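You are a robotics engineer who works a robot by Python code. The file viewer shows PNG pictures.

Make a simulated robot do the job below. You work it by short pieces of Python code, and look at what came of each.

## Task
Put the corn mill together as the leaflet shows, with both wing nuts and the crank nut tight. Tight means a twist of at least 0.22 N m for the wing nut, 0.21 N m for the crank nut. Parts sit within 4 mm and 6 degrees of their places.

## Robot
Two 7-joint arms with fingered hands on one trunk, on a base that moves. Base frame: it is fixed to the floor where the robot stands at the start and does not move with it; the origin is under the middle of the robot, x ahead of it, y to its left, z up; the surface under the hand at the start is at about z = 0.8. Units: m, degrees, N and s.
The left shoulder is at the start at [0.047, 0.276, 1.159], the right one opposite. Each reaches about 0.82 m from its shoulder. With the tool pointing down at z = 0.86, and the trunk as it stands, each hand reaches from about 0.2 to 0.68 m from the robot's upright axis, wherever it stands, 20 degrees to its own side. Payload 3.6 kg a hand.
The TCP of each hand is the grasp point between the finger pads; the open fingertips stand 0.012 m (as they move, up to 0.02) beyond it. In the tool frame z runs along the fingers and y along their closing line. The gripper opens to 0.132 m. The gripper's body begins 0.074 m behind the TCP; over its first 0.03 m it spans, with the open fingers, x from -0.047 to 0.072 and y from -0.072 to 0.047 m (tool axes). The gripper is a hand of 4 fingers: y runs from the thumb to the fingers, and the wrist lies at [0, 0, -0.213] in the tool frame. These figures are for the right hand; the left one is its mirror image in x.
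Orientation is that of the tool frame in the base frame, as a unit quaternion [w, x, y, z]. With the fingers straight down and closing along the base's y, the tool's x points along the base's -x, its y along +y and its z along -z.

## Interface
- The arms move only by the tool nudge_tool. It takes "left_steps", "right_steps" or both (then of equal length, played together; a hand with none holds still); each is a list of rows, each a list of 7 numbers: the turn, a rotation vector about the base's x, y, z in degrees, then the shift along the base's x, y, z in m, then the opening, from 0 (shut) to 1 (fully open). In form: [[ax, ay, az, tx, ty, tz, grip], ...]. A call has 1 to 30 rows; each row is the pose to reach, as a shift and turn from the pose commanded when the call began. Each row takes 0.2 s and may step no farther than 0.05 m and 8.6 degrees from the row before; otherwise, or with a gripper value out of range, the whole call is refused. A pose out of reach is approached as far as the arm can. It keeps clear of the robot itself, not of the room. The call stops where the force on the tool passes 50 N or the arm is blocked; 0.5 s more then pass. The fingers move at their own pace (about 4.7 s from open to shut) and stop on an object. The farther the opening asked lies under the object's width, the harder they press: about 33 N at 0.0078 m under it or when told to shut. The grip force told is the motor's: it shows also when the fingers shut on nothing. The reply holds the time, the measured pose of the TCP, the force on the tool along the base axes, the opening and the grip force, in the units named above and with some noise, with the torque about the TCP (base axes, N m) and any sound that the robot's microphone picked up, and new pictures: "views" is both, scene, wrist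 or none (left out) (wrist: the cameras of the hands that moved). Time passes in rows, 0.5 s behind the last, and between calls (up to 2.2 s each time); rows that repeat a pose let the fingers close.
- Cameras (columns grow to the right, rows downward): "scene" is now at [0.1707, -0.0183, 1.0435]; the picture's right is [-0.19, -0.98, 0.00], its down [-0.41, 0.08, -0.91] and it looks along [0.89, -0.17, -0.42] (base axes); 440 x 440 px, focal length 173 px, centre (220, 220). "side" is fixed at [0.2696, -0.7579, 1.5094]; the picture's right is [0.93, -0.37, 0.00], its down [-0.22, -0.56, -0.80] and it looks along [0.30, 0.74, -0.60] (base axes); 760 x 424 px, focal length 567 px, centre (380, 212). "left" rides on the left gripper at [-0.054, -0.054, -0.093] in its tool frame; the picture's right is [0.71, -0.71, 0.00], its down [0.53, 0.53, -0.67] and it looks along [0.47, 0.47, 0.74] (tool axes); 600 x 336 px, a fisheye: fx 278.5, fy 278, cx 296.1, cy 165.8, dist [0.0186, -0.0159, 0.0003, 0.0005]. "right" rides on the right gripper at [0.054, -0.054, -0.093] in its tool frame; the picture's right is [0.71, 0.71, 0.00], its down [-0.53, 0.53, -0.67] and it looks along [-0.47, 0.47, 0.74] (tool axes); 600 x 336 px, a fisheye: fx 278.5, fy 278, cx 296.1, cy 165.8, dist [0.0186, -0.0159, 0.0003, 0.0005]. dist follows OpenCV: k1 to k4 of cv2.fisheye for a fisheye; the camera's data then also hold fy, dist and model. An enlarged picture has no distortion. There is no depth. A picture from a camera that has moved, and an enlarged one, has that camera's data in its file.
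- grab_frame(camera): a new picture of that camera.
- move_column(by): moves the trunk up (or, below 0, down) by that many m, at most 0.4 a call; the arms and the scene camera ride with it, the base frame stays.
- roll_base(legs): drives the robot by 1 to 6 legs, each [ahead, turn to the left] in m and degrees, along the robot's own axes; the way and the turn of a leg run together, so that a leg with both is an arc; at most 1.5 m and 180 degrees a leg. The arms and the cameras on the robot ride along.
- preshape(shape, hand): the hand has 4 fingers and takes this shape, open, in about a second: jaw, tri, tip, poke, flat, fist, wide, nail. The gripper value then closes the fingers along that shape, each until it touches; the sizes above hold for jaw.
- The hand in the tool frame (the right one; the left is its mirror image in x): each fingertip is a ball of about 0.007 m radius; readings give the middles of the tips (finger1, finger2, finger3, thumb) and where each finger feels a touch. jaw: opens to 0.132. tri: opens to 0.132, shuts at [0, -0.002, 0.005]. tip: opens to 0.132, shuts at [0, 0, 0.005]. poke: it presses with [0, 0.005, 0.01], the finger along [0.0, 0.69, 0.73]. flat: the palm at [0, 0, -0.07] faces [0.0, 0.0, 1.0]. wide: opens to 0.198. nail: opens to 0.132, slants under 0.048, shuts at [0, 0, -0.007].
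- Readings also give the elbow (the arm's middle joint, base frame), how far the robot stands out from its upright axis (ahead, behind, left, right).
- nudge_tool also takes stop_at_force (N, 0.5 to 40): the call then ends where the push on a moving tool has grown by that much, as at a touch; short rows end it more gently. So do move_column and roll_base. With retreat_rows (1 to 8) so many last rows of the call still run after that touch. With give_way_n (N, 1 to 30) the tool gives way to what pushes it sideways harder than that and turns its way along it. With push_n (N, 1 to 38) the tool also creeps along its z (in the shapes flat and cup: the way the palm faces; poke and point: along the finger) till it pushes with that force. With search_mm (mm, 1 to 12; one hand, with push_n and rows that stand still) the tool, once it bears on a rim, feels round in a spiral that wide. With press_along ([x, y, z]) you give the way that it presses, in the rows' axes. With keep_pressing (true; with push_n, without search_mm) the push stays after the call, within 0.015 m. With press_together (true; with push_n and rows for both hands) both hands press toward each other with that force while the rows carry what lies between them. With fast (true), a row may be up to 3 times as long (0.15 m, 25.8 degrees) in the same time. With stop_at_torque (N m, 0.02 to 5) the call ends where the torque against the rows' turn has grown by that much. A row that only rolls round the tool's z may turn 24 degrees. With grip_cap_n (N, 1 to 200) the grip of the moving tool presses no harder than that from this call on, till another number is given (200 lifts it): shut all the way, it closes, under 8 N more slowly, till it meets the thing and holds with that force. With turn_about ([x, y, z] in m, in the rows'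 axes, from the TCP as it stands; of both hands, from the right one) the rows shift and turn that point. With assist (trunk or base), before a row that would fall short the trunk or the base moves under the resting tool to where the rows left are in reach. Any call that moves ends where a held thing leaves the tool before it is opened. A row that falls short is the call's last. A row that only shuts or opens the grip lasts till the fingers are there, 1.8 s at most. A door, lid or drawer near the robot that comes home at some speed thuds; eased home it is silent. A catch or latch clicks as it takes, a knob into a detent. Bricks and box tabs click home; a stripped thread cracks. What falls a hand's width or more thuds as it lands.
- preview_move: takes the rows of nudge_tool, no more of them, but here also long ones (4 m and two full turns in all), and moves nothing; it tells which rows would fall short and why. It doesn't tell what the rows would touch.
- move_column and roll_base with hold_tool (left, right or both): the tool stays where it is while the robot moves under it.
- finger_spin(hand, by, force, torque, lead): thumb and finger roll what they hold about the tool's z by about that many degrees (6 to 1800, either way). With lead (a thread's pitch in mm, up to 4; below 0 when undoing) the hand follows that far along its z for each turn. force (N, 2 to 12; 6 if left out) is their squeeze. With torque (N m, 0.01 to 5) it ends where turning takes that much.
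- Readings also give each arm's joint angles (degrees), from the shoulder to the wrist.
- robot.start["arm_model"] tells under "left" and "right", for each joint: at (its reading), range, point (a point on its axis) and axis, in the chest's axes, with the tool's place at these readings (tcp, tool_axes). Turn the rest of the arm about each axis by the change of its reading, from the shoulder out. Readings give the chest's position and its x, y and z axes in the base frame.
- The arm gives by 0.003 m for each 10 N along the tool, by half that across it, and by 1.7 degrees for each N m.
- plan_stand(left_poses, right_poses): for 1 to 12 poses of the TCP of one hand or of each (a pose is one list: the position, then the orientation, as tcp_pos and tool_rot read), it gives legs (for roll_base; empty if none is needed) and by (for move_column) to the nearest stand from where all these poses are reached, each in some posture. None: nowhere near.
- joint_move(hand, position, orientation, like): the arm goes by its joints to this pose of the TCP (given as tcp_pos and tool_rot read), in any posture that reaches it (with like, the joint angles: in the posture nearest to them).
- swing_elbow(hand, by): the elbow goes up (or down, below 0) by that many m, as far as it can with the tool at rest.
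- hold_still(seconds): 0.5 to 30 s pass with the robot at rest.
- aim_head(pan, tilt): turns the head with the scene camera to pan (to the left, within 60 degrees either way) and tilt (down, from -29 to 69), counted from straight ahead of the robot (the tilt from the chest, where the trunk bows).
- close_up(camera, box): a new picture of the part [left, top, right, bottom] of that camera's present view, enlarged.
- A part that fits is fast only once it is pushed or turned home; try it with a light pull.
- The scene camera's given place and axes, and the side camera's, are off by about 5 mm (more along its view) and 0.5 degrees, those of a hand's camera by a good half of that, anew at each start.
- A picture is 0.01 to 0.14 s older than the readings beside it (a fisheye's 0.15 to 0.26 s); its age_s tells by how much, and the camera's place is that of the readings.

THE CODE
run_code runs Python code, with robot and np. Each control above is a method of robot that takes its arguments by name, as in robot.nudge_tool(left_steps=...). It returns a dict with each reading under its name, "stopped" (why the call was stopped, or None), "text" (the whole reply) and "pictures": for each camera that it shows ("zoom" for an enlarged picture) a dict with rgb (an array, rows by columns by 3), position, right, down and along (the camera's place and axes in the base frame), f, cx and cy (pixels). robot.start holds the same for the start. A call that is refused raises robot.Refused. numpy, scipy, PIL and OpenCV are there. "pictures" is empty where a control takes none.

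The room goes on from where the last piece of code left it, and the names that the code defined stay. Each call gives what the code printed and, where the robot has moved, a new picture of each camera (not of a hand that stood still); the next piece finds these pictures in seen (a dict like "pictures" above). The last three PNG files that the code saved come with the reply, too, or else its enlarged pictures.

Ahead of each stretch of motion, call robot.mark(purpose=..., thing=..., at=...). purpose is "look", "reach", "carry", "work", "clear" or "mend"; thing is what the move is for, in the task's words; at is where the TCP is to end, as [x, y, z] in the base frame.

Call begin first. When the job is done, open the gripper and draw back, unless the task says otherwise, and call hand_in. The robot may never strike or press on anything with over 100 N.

Request:
begin()

```text
The code runs in /workdir/runs/start0.
t: 0.0
left_tcp_pos: [0.3949, 0.1393, 1.1143]
left_tool_rot: [-0.001, 0.0, 1.0, 0.0]
left_ft_force: [-0.1, 0.7, -0.2]
left_ft_torque: [0.0, -0.01, -0.02]
left_width: 0.1318
left_gripper_force: 0.1
left_shape: jaw
left_fingertips: [[-0.0739, 0.0003, 0.0056], [-0.0003, 0.0731, 0.0052], [0.0735, -0.0004, 0.0051], [0.0007, -0.0732, 0.0044]]
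left_joint angles: [94.2, 48.8, -53.3, 105.6, -72.6, 108.7, -8.7]
left_elbow: [0.3265, 0.4028, 1.2286]
right_tcp_pos: [0.379, -0.1791, 1.1137]
right_tool_rot: [0.0, 0.0, 1.0, 0.0]
right_ft_force: [0.1, -0.1, 0.6]
right_ft_torque: [-0.01, -0.01, -0.02]
right_width: 0.1319
right_gripper_force: 0.0
right_shape: jaw
right_fingertips: [[0.0722, -0.0005, 0.0056], [0.0004, 0.0714, 0.0057], [-0.0725, -0.0002, 0.0052], [-0.0001, -0.073, 0.0049]]
right_joint angles: [110.4, 63.5, -76.7, 112.4, -61.6, 92.6, 163.0]
right_elbow: [0.2702, -0.4468, 1.3004]
trunk travel left (down, up): [-0.415, 0.261]
robot x, y, heading: [0.0036, -0.0031, -0.1]
stands out: [0.476, 0.256, 0.469, 0.51]
chest position: [0.0079, -0.0001, 1.1373]
chest axes: [[0.9995, 0.0, -0.0331], [0.0, 1.0, 0.0], [0.0331, 0.0, 0.9995]]
head pan, tilt: [-11.0, 25.0]
at 0 s; pictures: scene, right, left, side
```

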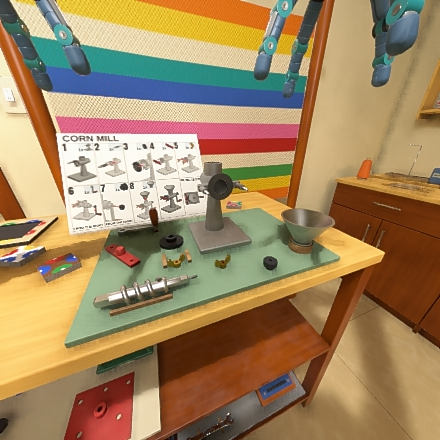

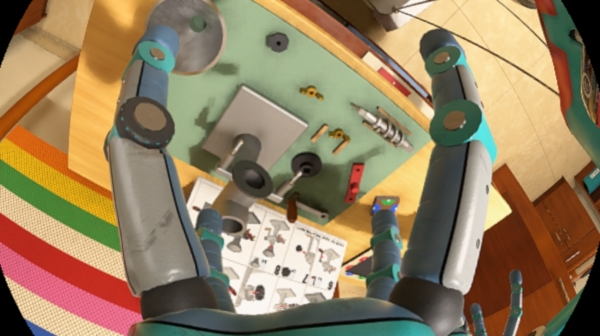

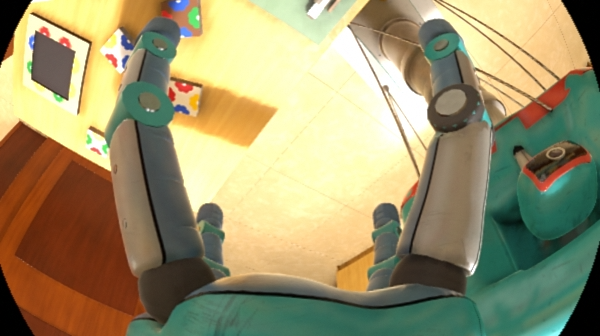

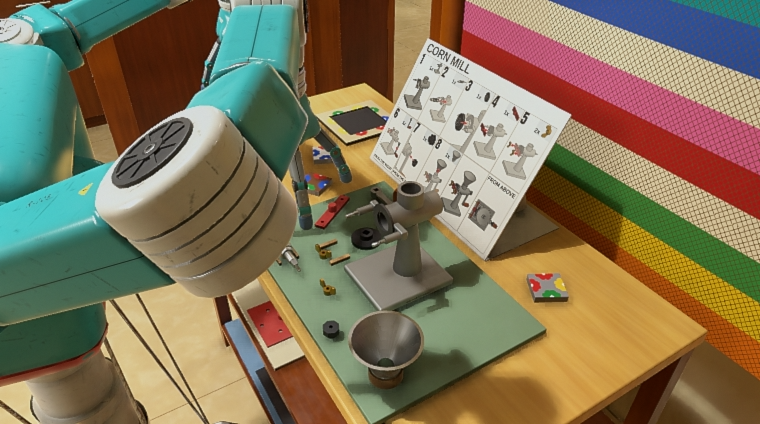

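```python
from PIL import Image
import cv2
def save(p,name,scale=1):
    im=Image.fromarray(p['rgb'] if isinstance(p,dict) else p)
    if scale!=1: im=im.resize((int(im.width*scale),int(im.height*scale)),Image.LANCZOS)
    im.save(name)
def cu(cam,box,name=None):
    r=robot.close_up(camera=cam,box=box)
    p=r['pictures']['zoom']
    if name: save(p,name)
    return p
print(robot.start.keys())
p=cu('scene',[50,120,210,250],'a.png'); print(p['rgb'].shape,{k:v for k,v in p.items() if k!='rgb'})
p=cu('side',[360,30,580,270],'b.png'); print(p['rgb'].shape,{k:v for k,v in p.items() if k!='rgb'})
print(robot.start['arm_model'])
```

```text
dict_keys(['stopped', 'text', 't', 'left_tcp_pos', 'left_tool_rot', 'left_ft_force', 'left_ft_torque', 'left_width', 'left_gripper_force', 'left_shape', 'left_fingertips', 'left_joint angles', 'left_elbow', 'right_tcp_pos', 'right_tool_rot', 'right_ft_force', 'right_ft_torque', 'right_width', 'right_gripper_force', 'right_shape', 'right_fingertips', 'right_joint angles', 'right_elbow', 'trunk travel left (down, up)', 'robot x, y, heading', 'stands out', 'chest position', 'chest axes', 'head pan, tilt', 'pictures', 'arm_model'])
(440, 440, 3) {'position': array([ 0.1707, -0.0183,  1.0435]), 'right': array([-1.916e-01, -9.815e-01,  2.000e-04]), 'down': array([-0.415 ,  0.0809, -0.9062]), 'along': array([ 0.8894, -0.1737, -0.4228]), 'f': 476.1, 'cx': 467.5, 'cy': 316.2, 'age_s': 0.046}
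(424, 760, 3) {'position': array([ 0.2696, -0.7579,  1.5094]), 'right': array([ 0.9283, -0.3718,  0.    ]), 'down': array([-0.2242, -0.5596, -0.7979]), 'along': array([ 0.2967,  0.7406, -0.6029]), 'f': 1002.4, 'cx': 221.0, 'cy': 321.5, 'age_s': 0.039}
{'left': {'at': [94.24, 48.83, -53.28, 105.65, -72.59, 108.71, -8.7], 'range': [[-66.0, 170.0], [-23.0, 147.0], [-147.0, 147.0], [2.0, 144.0], [-164.0, 164.0], [-115.0, 115.0], [-172.0, 172.0]], 'point': [[0.0189, 0.2146, 0.0015], [0.0389, 0.2762, 0.0221], [0.1184, 0.3214, 0.0423], [0.3147, 0.4024, 0.1011], [0.3536, 0.3231, 0.1403], [0.3795, 0.1397, 0.2039], [0.3814, 0.1397, 0.149]], 'axis': [[0.0003, -0.9553, -0.2955], [-0.0749, -0.2947, 0.9527], [-0.8488, -0.4826, -0.216], [0.373, -0.257, -0.8915], [-0.132, 0.9364, -0.3251], [0.9879, 0.1511, 0.0342], [-0.0345, -0.0004, 0.9994]], 'slides': [False, False, False, False, False, False, False], 'tcp': [0.3868, 0.1398, -0.0088], 'tool_axes': [[-0.9994, 0.0001, -0.0345], [0.0001, 1.0, 0.0004], [0.0345, 0.0004, -0.9994]]}, 'right': {'at': [110.36, 63.55, -76.74, 112.39, -61.62, 92.57, 163.02], 'range': [[-66.0, 170.0], [-23.0, 147.0], [-147.0, 147.0], [2.0, 144.0], [-164.0, 164.0], [-115.0, 115.0], [-172.0, 172.0]], 'point': [[0.0189, -0.2146, 0.0015], [0.0377, -0.2746, 0.0274], [0.0983, -0.3327, 0.0689], [0.2564, -0.4455, 0.1729], [0.307, -0.3655, 0.1925], [0.3639, -0.1784, 0.2032], [0.3657, -0.1784, 0.1482]], 'axis': [[-0.0003, -0.9553, 0.2955], [0.3487, -0.2771, -0.8953], [0.6466, -0.6204, 0.4438], [-0.495, 0.1014, 0.863], [0.2904, 0.9554, 0.0543], [-0.9558, 0.2923, -0.0319], [0.0333, -0.0002, -0.9995]], 'slides': [False, False, False, False, False, False, False], 'tcp': [0.371, -0.1785, -0.0096], 'tool_axes': [[-0.9994, 0.0003, -0.0333], [0.0003, 1.0, -0.0002], [0.0333, -0.0002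, -0.9995]]}}
at 0 s; pictures: a.png, b.png
```

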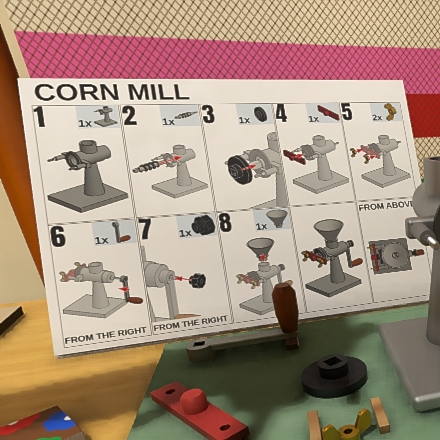

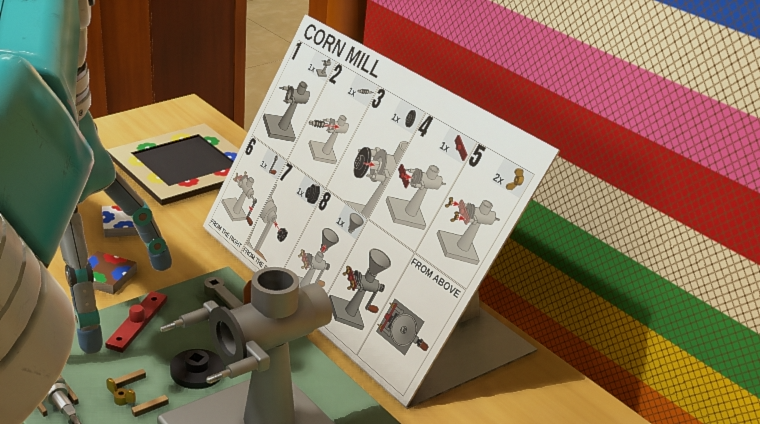

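```python
def tile(ps,n=2):
    ims=[p['rgb'] if isinstance(p,dict) else p for p in ps]
    while len(ims)%n: ims.append(np.zeros_like(ims[0]))
    return np.vstack([np.hstack(ims[i:i+n]) for i in range(0,len(ims),n)])
a=[cu('scene',[x-22,y-22,x+22,y+22]) for x,y in [(79,162),(110,162),(140,161),(163,160)]]
save(tile(a),'a.png',1.5)
a=[cu('scene',[x-22,y-22,x+22,y+22]) for x,y in [(187,160),(84,206),(114,204),(143,201)]]
save(tile(a),'b.png',1.5)
a=[cu('scene',[x-22,y-22,x+22,y+22]) for x,y in [(170,199),(194,197)]]
save(tile(a),'c.png',1.5)
```

```text
at 0 s; pictures: a.png, b.png, c.png
```

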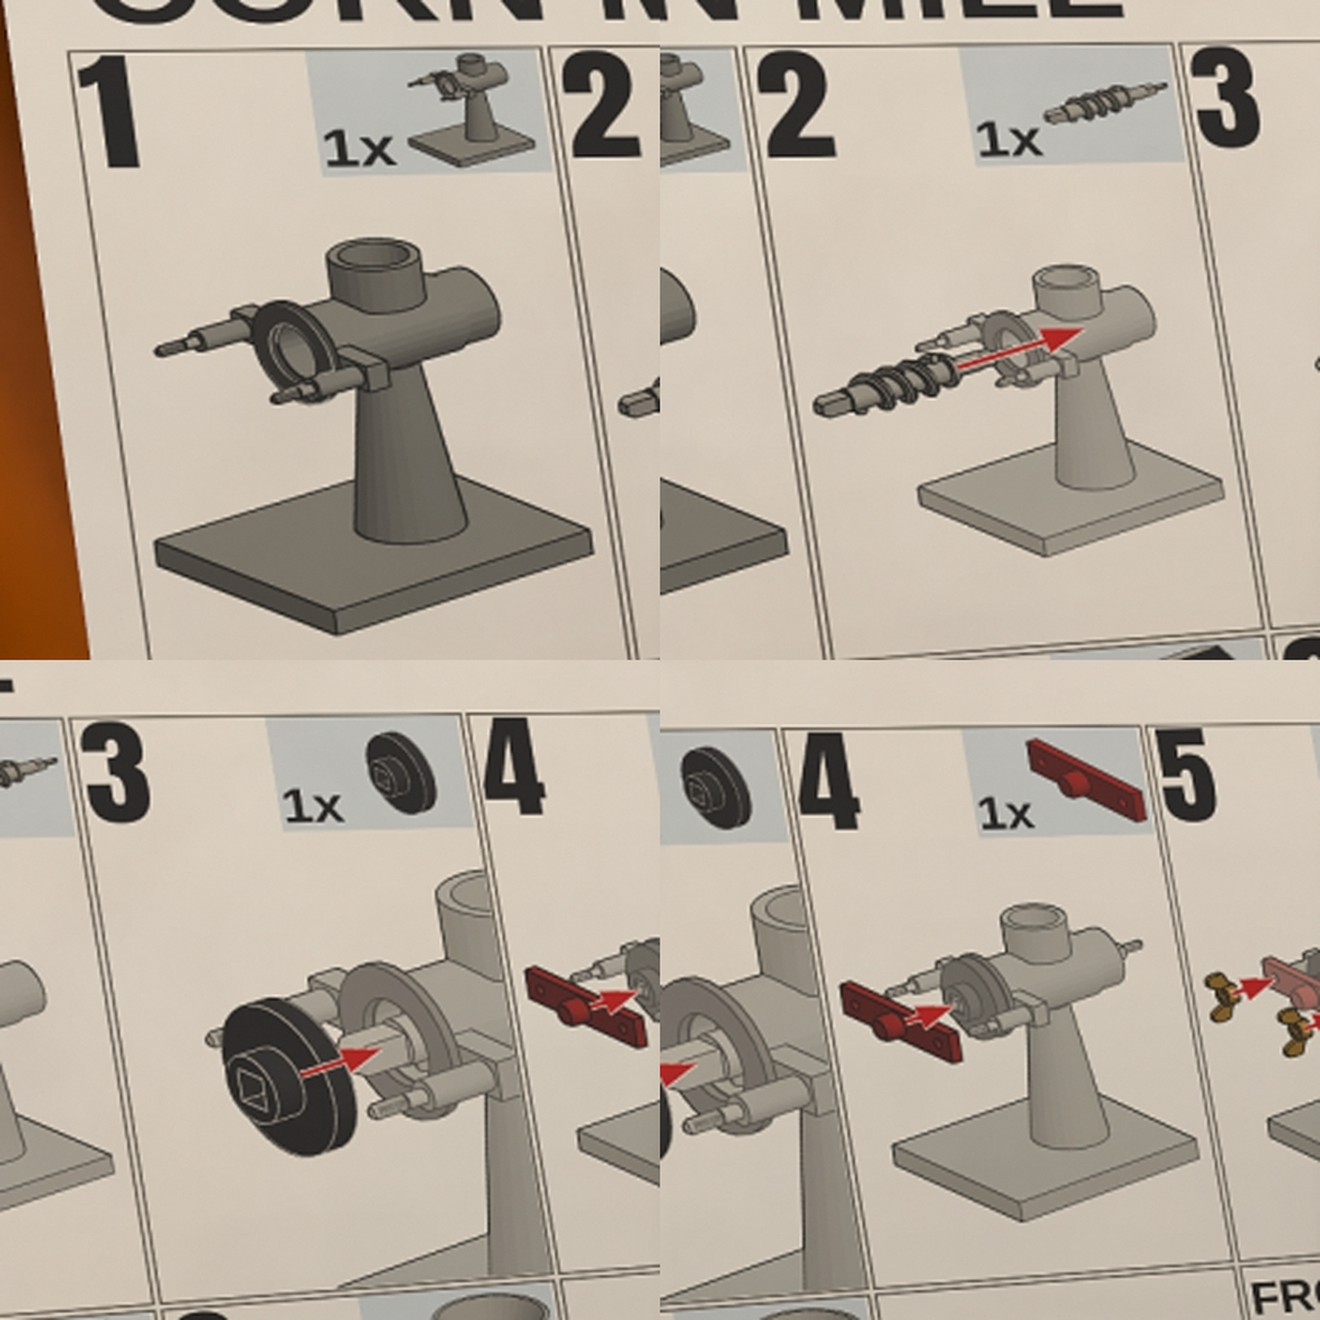

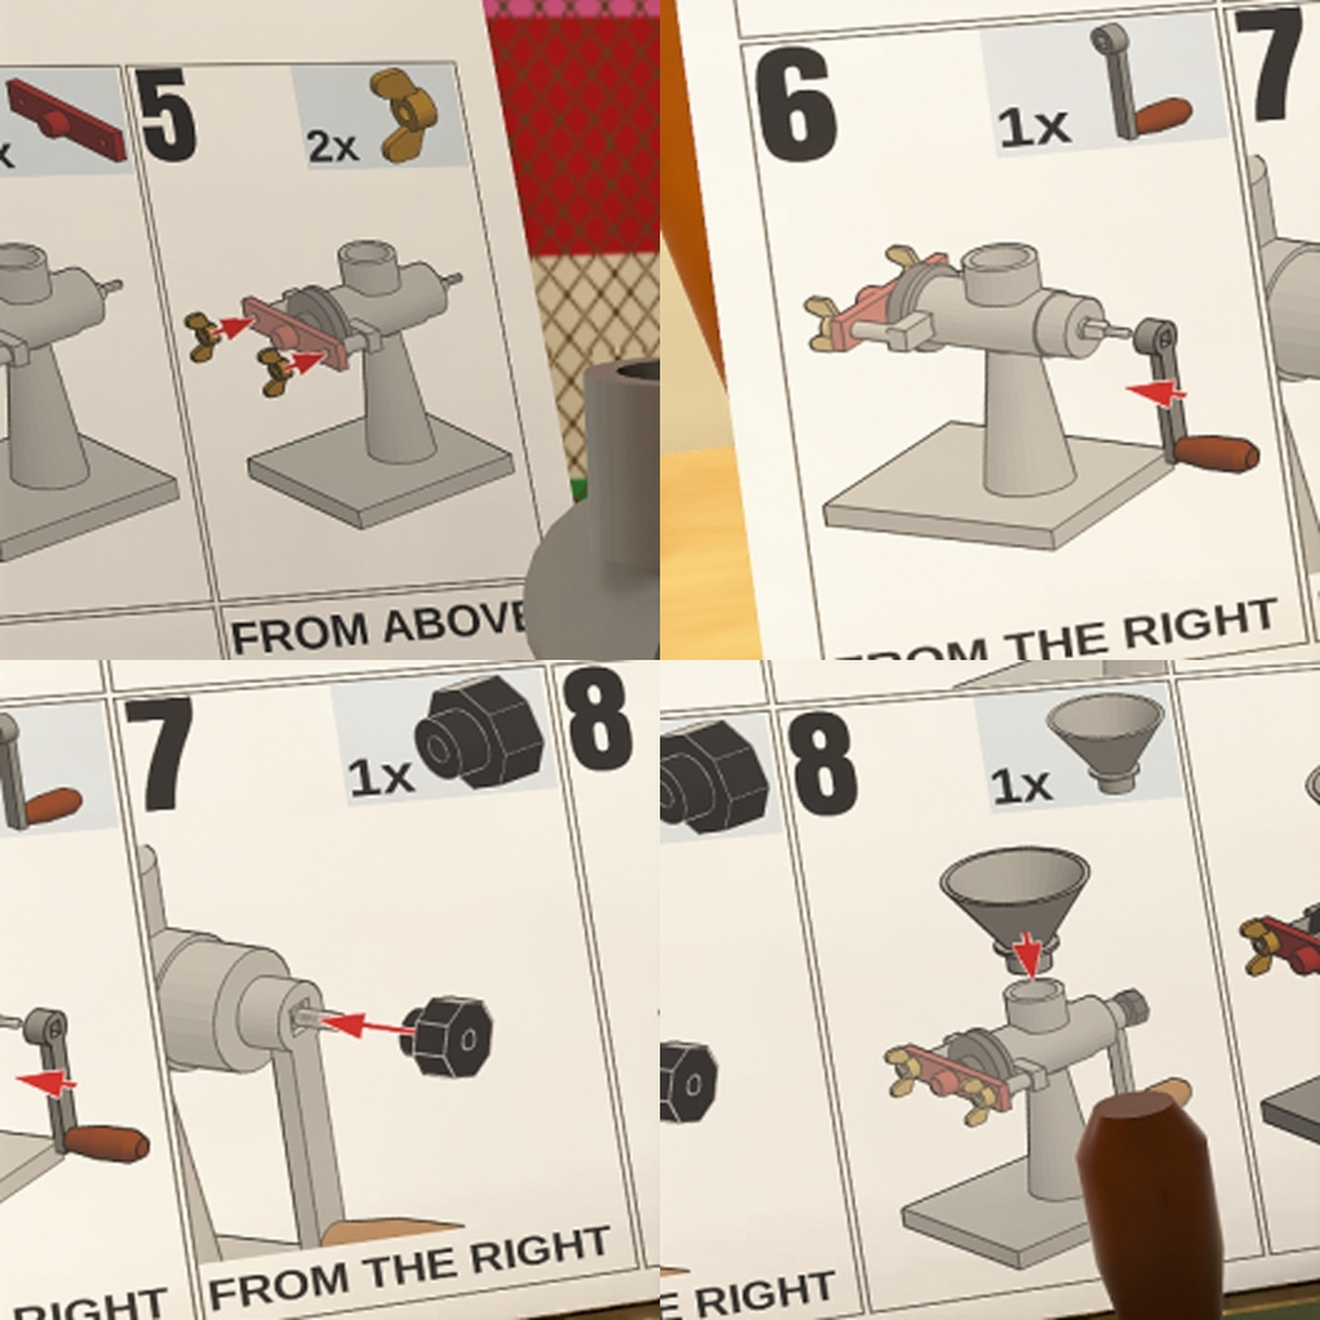

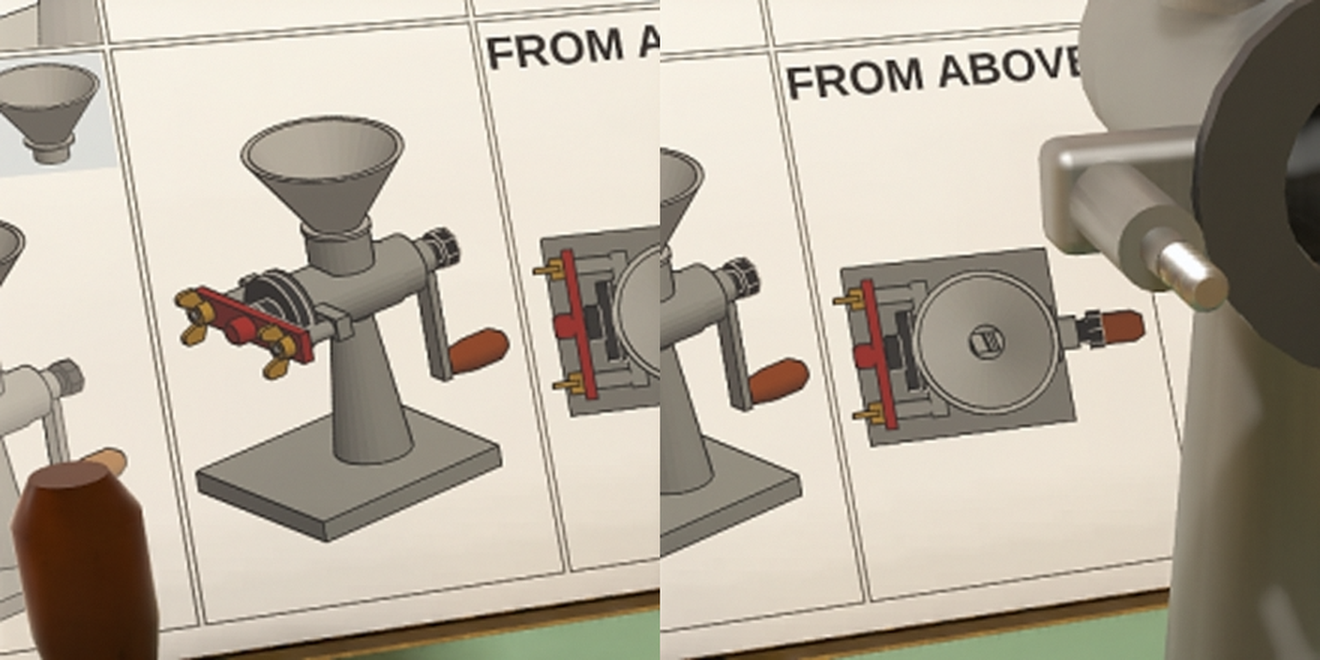

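```python
Z={}
def z(cam,x,y,h,key=None):
    if cam=='scene': box=[x-h,y-h,x+h,y+h]
    else: box=[x-h*1.79,y-h,x+h*1.79,y+h]
    p=cu(cam,[int(round(b)) for b in box])
    if key: Z[key]=p
    return p
a=[z('scene',145,292,60,'s_auger'),z('scene',222,208,50,'s_body'),z('scene',150,245,50,'s_parts'),z('scene',306,235,36,'s_hopper')]
save(tile(a),'a.png',1.5)
a=[z('side',400,240,70,'d_body'),z('side',340,240,50,'d_parts'),z('side',360,330,60,'d_hop'),z('side',300,260,36,'d_auger')]
save(tile(a),'b.png',1.2)
a=[z('right',380,125,40,'r_auger'),z('right',255,160,75,'r_body'),z('right',325,185,50,'r_parts'),z('right',300,90,60,'r_nuts')]
save(tile(a),'c.png',1.5)
for k in Z: print(k,{kk:v for kk,v in Z[k].items() if kk!='rgb'})
```

```text
s_auger {'position': array([ 0.1707, -0.0183,  1.0435]), 'right': array([-1.916e-01, -9.815e-01,  2.000e-04]), 'down': array([-0.415 ,  0.0809, -0.9062]), 'along': array([ 0.8894, -0.1737, -0.4228]), 'f': 634.8, 'cx': 495.0, 'cy': -44.0, 'age_s': 0.046}
s_body {'position': array([ 0.1707, -0.0183,  1.0435]), 'right': array([-1.916e-01, -9.815e-01,  2.000e-04]), 'down': array([-0.415 ,  0.0809, -0.9062]), 'along': array([ 0.8894, -0.1737, -0.4228]), 'f': 761.7, 'cx': 211.2, 'cy': 272.8, 'age_s': 0.046}
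s_parts {'position': array([ 0.1707, -0.0183,  1.0435]), 'right': array([-1.916e-01, -9.815e-01,  2.000e-04]), 'down': array([-0.415 ,  0.0809, -0.9062]), 'along': array([ 0.8894, -0.1737, -0.4228]), 'f': 761.7, 'cx': 528.0, 'cy': 110.0, 'age_s': 0.046}
s_hopper {'position': array([ 0.1707, -0.0183,  1.0435]), 'right': array([-1.916e-01, -9.815e-01,  2.000e-04]), 'down': array([-0.415 ,  0.0809, -0.9062]), 'along': array([ 0.8894, -0.1737, -0.4228]), 'f': 1058.0, 'cx': -305.6, 'cy': 128.3, 'age_s': 0.046}
d_body {'position': array([ 0.2696, -0.7579,  1.5094]), 'right': array([ 0.9283, -0.3718,  0.    ]), 'down': array([-0.2242, -0.5596, -0.7979]), 'along': array([ 0.2967,  0.7406, -0.6029]), 'f': 1718.5, 'cx': 319.4, 'cy': 127.2, 'age_s': 0.039}
d_parts {'position': array([ 0.2696, -0.7579,  1.5094]), 'right': array([ 0.9283, -0.3718,  0.    ]), 'down': array([-0.2242, -0.5596, -0.7979]), 'along': array([ 0.2967,  0.7406, -0.6029]), 'f': 2395.8, 'cx': 548.9, 'cy': 93.8, 'age_s': 0.039}
d_hop {'position': array([ 0.2696, -0.7579,  1.5094]), 'right': array([ 0.9283, -0.3718,  0.    ]), 'down': array([-0.2242, -0.5596, -0.7979]), 'along': array([ 0.2967,  0.7406, -0.6029]), 'f': 2004.9, 'cx': 450.7, 'cy': -204.9, 'age_s': 0.039}
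d_auger {'position': array([ 0.2696, -0.7579,  1.5094]), 'right': array([ 0.9283, -0.3718,  0.    ]), 'down': array([-0.2242, -0.5596, -0.7979]), 'along': array([ 0.2967,  0.7406, -0.6029]), 'f': 3341.5, 'cx': 851.1, 'cy': -70.7, 'age_s': 0.039}
r_auger {'position': array([ 0.3236, -0.2321,  1.2072]), 'right': array([-7.066e-01,  7.076e-01,  2.000e-04]), 'down': array([0.5266, 0.5257, 0.668 ]), 'along': array([ 0.4725,  0.4721, -0.7441]), 'f': 998.5, 'cx': -43.0, 'cy': 468.1, 'age_s': 0.206}
r_body {'position': array([ 0.3236, -0.2321,  1.2072]), 'right': array([-7.066e-01,  7.076e-01,  2.000e-04]), 'down': array([0.5266, 0.5257, 0.668 ]), 'along': array([ 0.4725,  0.4721, -0.7441]), 'f': 543.5, 'cx': 406.3, 'cy': 314.0, 'age_s': 0.206}
r_parts {'position': array([ 0.3236, -0.2321,  1.2072]), 'right': array([-7.066e-01,  7.076e-01,  2.000e-04]), 'down': array([0.5266, 0.5257, 0.668 ]), 'along': array([ 0.4725,  0.4721, -0.7441]), 'f': 879.1, 'cx': 196.1, 'cy': 233.0, 'age_s': 0.206}
r_nuts {'position': array([ 0.3236, -0.2321,  1.2072]), 'right': array([-7.066e-01,  7.076e-01,  2.000e-04]), 'down': array([0.5266, 0.5257, 0.668 ]), 'along': array([ 0.4725,  0.4721, -0.7441]), 'f': 681.7, 'cx': 287.8, 'cy': 510.7, 'age_s': 0.206}
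at 0 s; pictures: a.png, b.png, c.png
```

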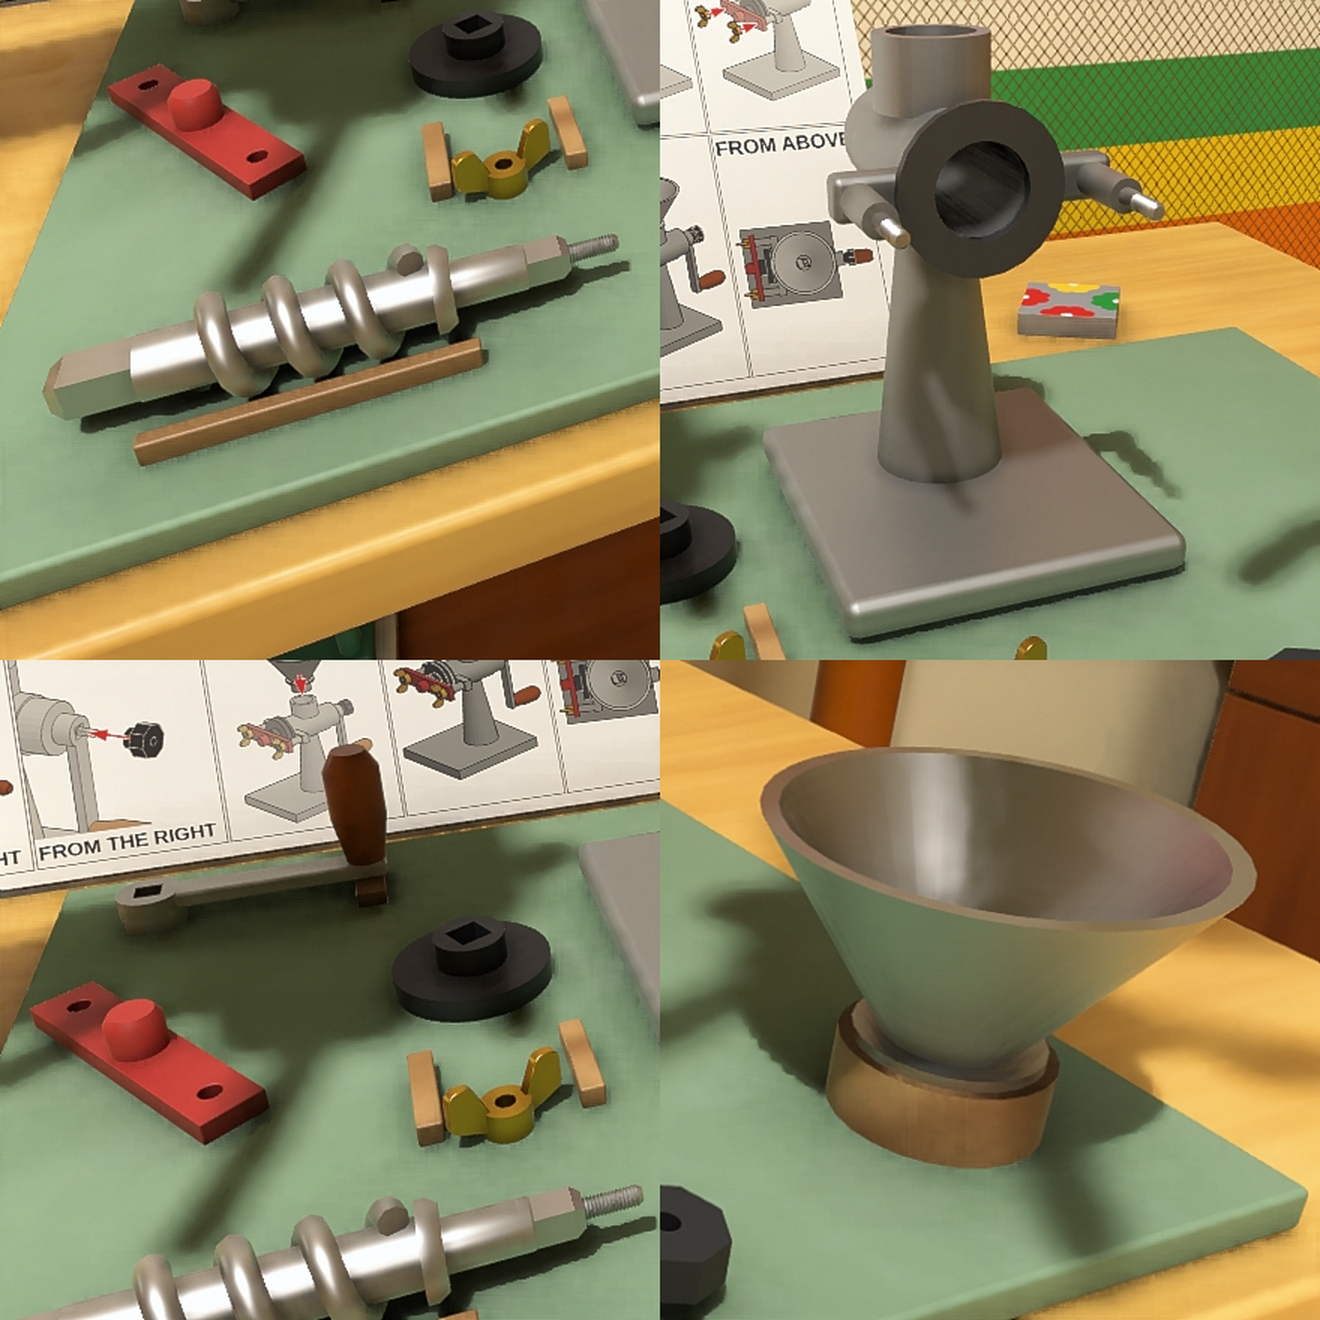

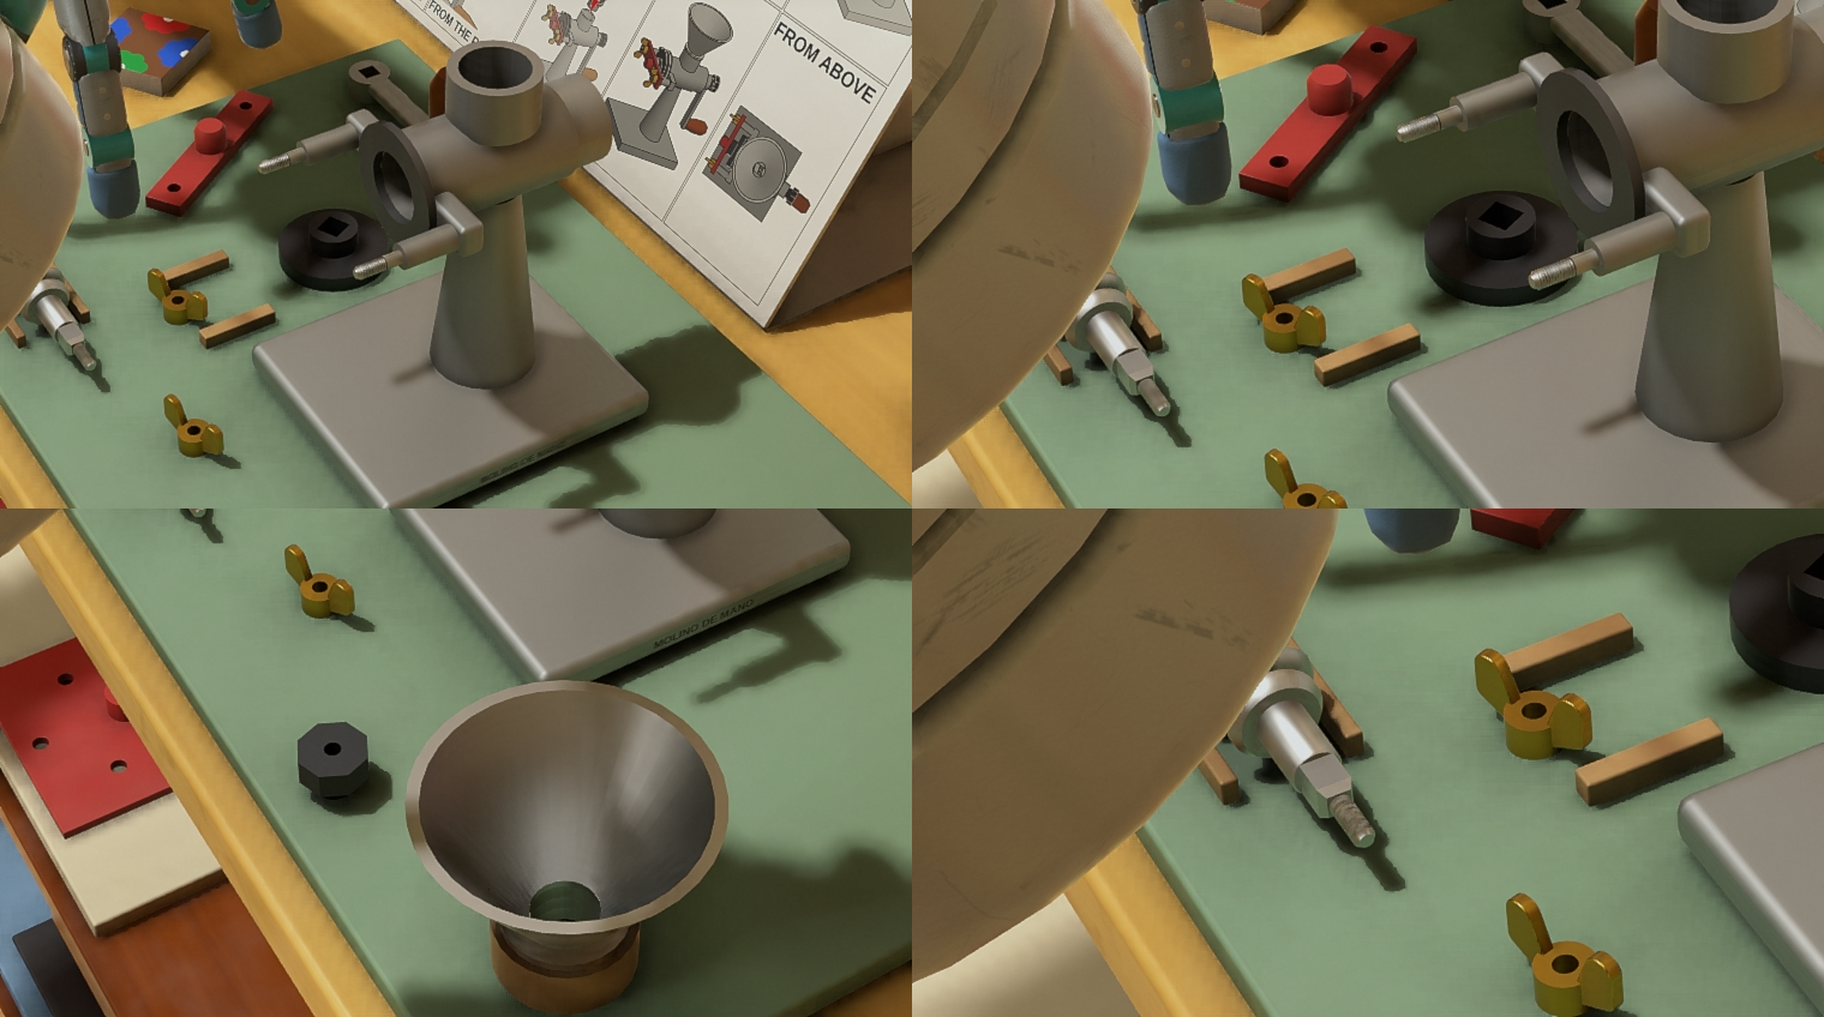

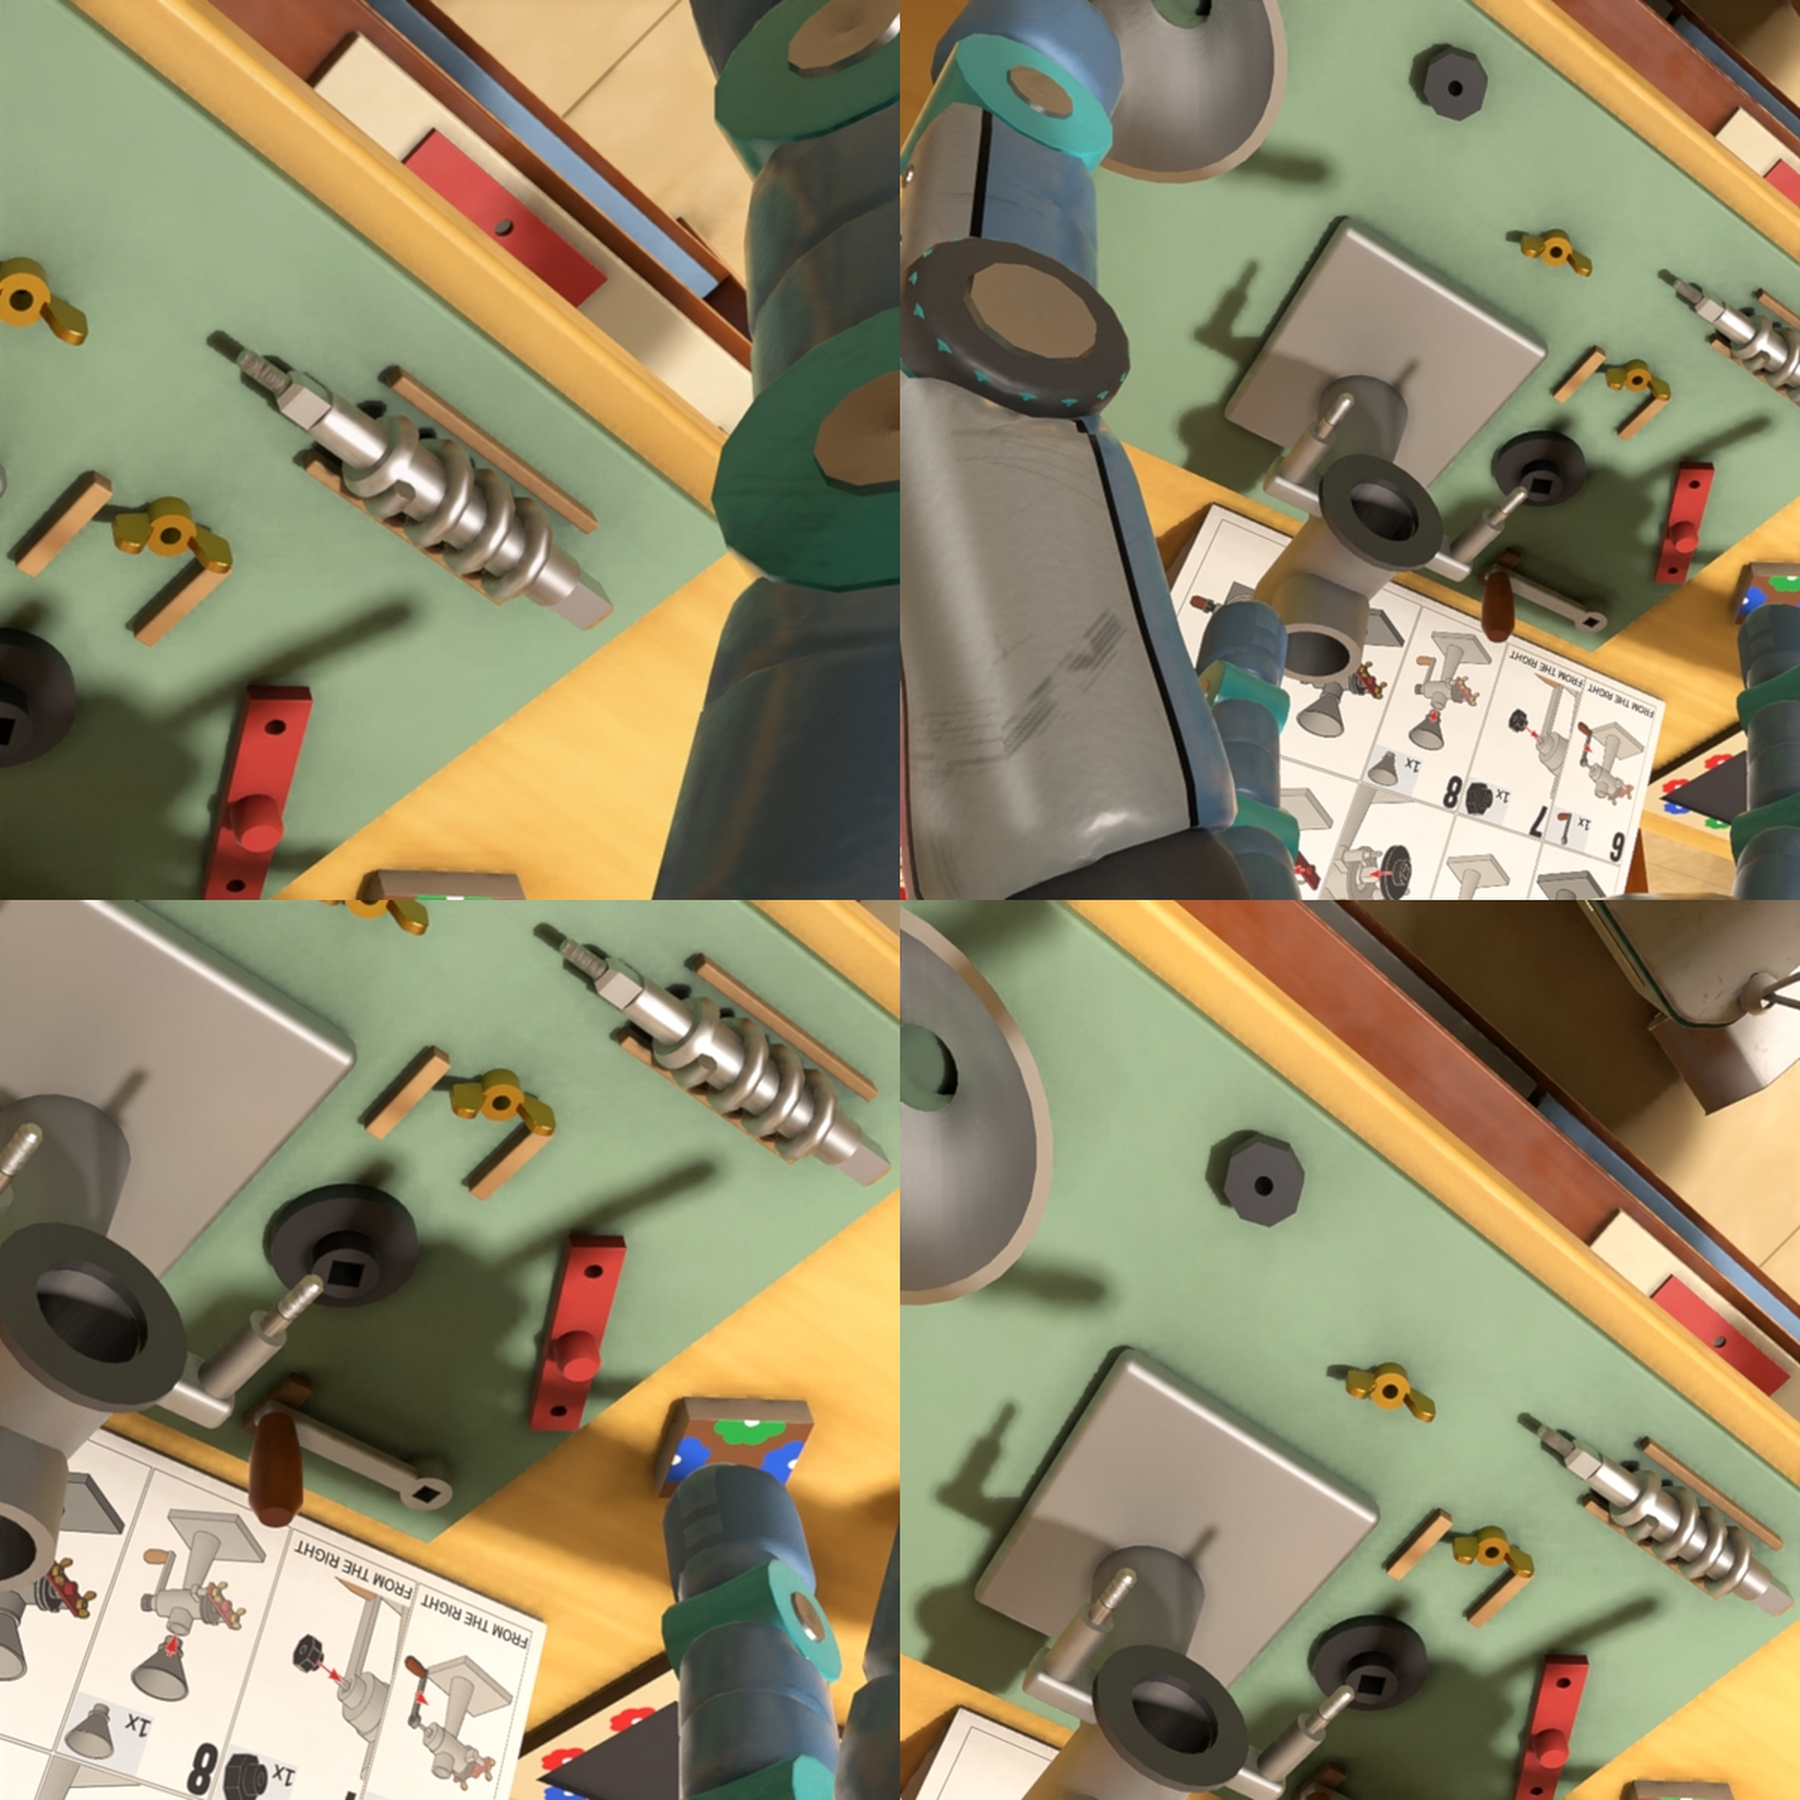

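```python
np.set_printoptions(precision=4,suppress=True,linewidth=160)
from scipy.spatial.transform import Rotation as Rot
from scipy.optimize import least_squares
from PIL import ImageDraw
def ray(p,u,v):
    d=p['along']+p['right']*(u-p['cx'])/p['f']+p['down']*(v-p['cy'])/p['f']
    return np.array(p['position']),d/np.linalg.norm(d)
def proj(p,X):
    d=np.asarray(X)-p['position']
    zz=d@p['along']
    return np.stack([p['cx']+p['f']*(d@p['right'])/zz,p['cy']+p['f']*(d@p['down'])/zz],-1)
def tri(obs):
    A=np.zeros((3,3));b=np.zeros(3);rs=[]
    for p,u,v in obs:
        o,d=ray(p,u,v);M=np.eye(3)-np.outer(d,d);A+=M;b+=M@o;rs.append((o,M))
    X=np.linalg.solve(A,b)
    return X,[round(float(np.linalg.norm(M@(X-o)))*1000,1) for o,M in rs]
def onz(p,u,v,zz):
    o,d=ray(p,u,v);return o+d*(zz-o[2])/d[2]
def S(k,u,v,ox,oy,s): return (Z[k],(u-ox)/s,(v-oy)/s)
pts={
'studL':[S('s_body',900,240,660,0,1.5),S('d_body',261,167,0,0,1.2),S('r_body',1523,489,900,0,1.5)],
'studR':[S('s_body',1158,211,660,0,1.5),S('d_body',356,273,0,0,1.2),S('r_body',1346,396,900,0,1.5)],
'bore':[S('s_body',982,190,660,0,1.5),S('d_body',393,185,0,0,1.2),S('r_body',1384,513,900,0,1.5)],
'sock':[S('s_body',931,31,660,0,1.5),S('d_body',495,67,0,0,1.2),S('r_body',1317,657,900,0,1.5)],
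'wn1':[S('s_parts',505,1101,0,660,1.5),S('d_auger',1534,711,912,509,1.2),S('r_auger',170,535,0,0,1.5)],
'wn2':[S('d_auger',1565,964,912,509,1.2),S('r_auger',21,299,0,0,1.5)],
'cn':[S('s_hopper',672,1222,660,660,1.5),S('d_hop',332,748,0,509,1.2),S('r_nuts',1264,1186,900,900,1.5)],
'disc':[S('s_parts',468,934,0,660,1.5),S('d_parts',1501,215,912,0,1.2),S('r_parts',346,1273,0,900,1.5)],
'barN':[S('s_parts',210,1091,0,660,1.5),S('d_parts',1279,161,912,0,1.2),S('r_parts',594,1271,0,900,1.5)],
'barF':[S('s_parts',79,1005,0,660,1.5),S('d_parts',1378,47,912,0,1.2),S('r_parts',559,1411,0,900,1.5)],
'crankH':[S('s_parts',147,891,0,660,1.5),S('d_body',369,72,0,0,1.2),S('r_parts',428,1494,0,900,1.5)],
'crankT':[S('s_parts',347,751,0,660,1.5),S('r_parts',276,1516,0,900,1.5)],
'augT':[S('s_auger',617,242,0,0,1.5),S('d_auger',1364,840,912,509,1.2),S('r_auger',243,360,0,0,1.5)],
'augS':[S('s_auger',48,393,0,0,1.5),S('r_auger',600,617,0,0,1.5)],
'hop':[S('s_hopper',1000,832,660,660,1.5),S('d_hop',567,805,0,509,1.2)],
'matFL':[S('d_body',393,40,0,0,1.2),S('r_parts',433,1541,0,900,1.5)],
}
P={}
for k,o in pts.items():
    P[k],e=tri(o);print(k,P[k],e)
```

```text
studL [ 0.491  -0.0574  0.9481] [0.8, 0.4, 1.1]
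studR [ 0.5047 -0.1416  0.9483] [0.1, 0.6, 0.6]
bore [ 0.542  -0.0919  0.949 ] [1.1, 1.4, 2.4]
sock [ 0.593  -0.0829  0.9943] [1.5, 1.7, 3.2]
wn1 [0.4669 0.0154 0.8177] [1.5, 0.2, 1.7]
wn2 [ 0.4466 -0.0749  0.8158] [0.0, 0.0]
cn [ 0.4213 -0.1691  0.8283] [0.9, 0.8, 0.9]
disc [0.5578 0.0307 0.8269] [1.6, 0.4, 1.7]
barN [0.4936 0.108  0.8154] [2.0, 0.2, 2.2]
barF [0.5551 0.1667 0.815 ] [2.1, 0.9, 2.6]
crankH [0.6312 0.1646 0.8205] [1.9, 1.1, 2.7]
crankT [0.6486 0.0809 0.8693] [1.8, 1.8]
augT [ 0.4111 -0.0224  0.8244] [1.8, 0.6, 2.3]
augS [0.3857 0.1341 0.8238] [3.4, 3.4]
hop [ 0.4736 -0.2723  0.8873] [0.3, 0.3]
matFL [0.6614 0.2032 0.8131] [2.0, 2.0]
at 0 s; pictures: none, as the robot has not moved
```

```python
import time,datetime
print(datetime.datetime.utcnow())
sc=robot.start['pictures']['scene'];sd=robot.start['pictures']['side']
print({k:v for k,v in robot.start['pictures']['right'].items() if k!='rgb'})
Z['s_leaf']=cu('scene',[50,120,210,250]);Z['d_leaf']=cu('side',[360,30,580,270])
for n,o in {'TL':[(Z['s_leaf'],19,79),(Z['d_leaf'],306,15)],'TR':[(Z['s_leaf'],403,80),(Z['d_leaf'],558,149)],'BL':[(Z['s_leaf'],56,355),(Z['d_leaf'],204,226)]}.items():
    print(n,tri(o))
print('BR',onz(Z['d_leaf'],407,405,0.803))
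for u,v in [(66,345),(340,258),(262,208)]: print('mat',onz(sc,u,v,0.808))
for u,v in [(383,252),(0,372)]: print('table',onz(sc,u,v,0.80))
for u,v in [(706,333),(362,82)]: print('table',onz(sd,u,v,0.80))
for u,v in [(547,283),(318,182),(322,153),(358,120)]: print('tiles',onz(sd,u,v,0.815))
a=[z('scene',330,60,100),z('scene',50,50,55)]
save(tile(a),'a.png',1.5)
save(z('side',310,160,75),'b.png',1.5)
a=[z('scene',112,300,20,'s_a1'),z('scene',145,291,20,'s_a2'),z('scene',180,281,20,'s_a3'),z('scene',221,186,20,'s_bore')]
save(tile(a),'c.png',1.5)
```

```text
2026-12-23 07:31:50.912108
{'position': array([ 0.3236, -0.2321,  1.2072]), 'right': array([-0.7066,  0.7076,  0.0002]), 'down': array([0.5266, 0.5257, 0.668 ]), 'along': array([ 0.4725,  0.4721, -0.7441]), 'f': 278.5, 'cx': 296.1, 'cy': 165.8, 'fy': 278.0, 'dist': array([ 0.0186, -0.0159,  0.0003,  0.0005]), 'model': 'fisheye', 'age_s': 0.206}
TL (array([0.8272, 0.3473, 1.0584]), [0.3, 0.3])
TR (array([ 0.8943, -0.0707,  1.0604]), [0.4, 0.4])
BL (array([0.677 , 0.3201, 0.7982]), [1.2, 1.2])
BR [ 0.7448 -0.0983  0.803 ]
mat [0.3369 0.1474 0.808 ]
mat [ 0.4228 -0.3352  0.808 ]
mat [ 0.741  -0.2914  0.808 ]
table [ 0.4316 -0.4652  0.8   ]
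table [0.3242 0.2104 0.8   ]
table [ 0.9874 -0.3838  0.8   ]
table [0.8076 0.7292 0.8   ]
tiles [ 0.805  -0.2034  0.815 ]
tiles [0.5261 0.2462 0.815 ]
tiles [0.5703 0.3597 0.815 ]
tiles [0.7052 0.4823 0.815 ]
Traceback (most recent call last):
  File "code5", line 14, in <module>
    a=[z('scene',330,60,100),z('scene',50,50,55)]
       ~^^^^^^^^^^^^^^^^^^^^
  File "code3", line 6, in z
    p=cu(cam,[int(round(b)) for b in box])
  File "code1", line 9, in cu
    r=robot.close_up(camera=cam,box=box)
Refused: -40 is not a number from 0 to 440
at 0 s; pictures: 026_zoom.png, 027_zoom.png
```

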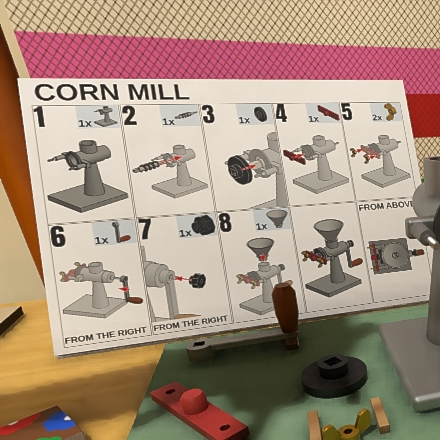

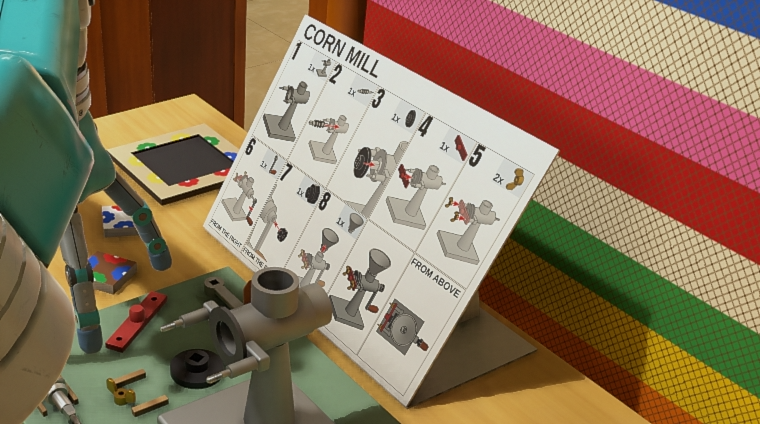

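```python
SZ={'scene':(440,440),'side':(760,424),'left':(600,336),'right':(600,336)}
def z(cam,x,y,h,key=None):
    W,H=SZ[cam]; w=h*1.79 if cam=='side' else h
    x=min(max(x,w),W-w); y=min(max(y,h),H-h)
    p=cu(cam,[int(round(b)) for b in [x-w,y-h,x+w,y+h]])
    p['cam']=cam
    if key: Z[key]=p
    return p
a=[z('scene',340,60,100),z('scene',50,50,55)]
save(tile(a),'a.png',1.5)
save(z('side',310,160,75),'b.png',1.5)
a=[z('scene',112,300,22,'s_a1'),z('scene',145,291,22,'s_a2'),z('scene',180,281,22,'s_a3'),z('scene',223,186,30,'s_bore')]
save(tile(a),'c.png',1.5)
```

```text
at 0 s; pictures: a.png, b.png, c.png
```

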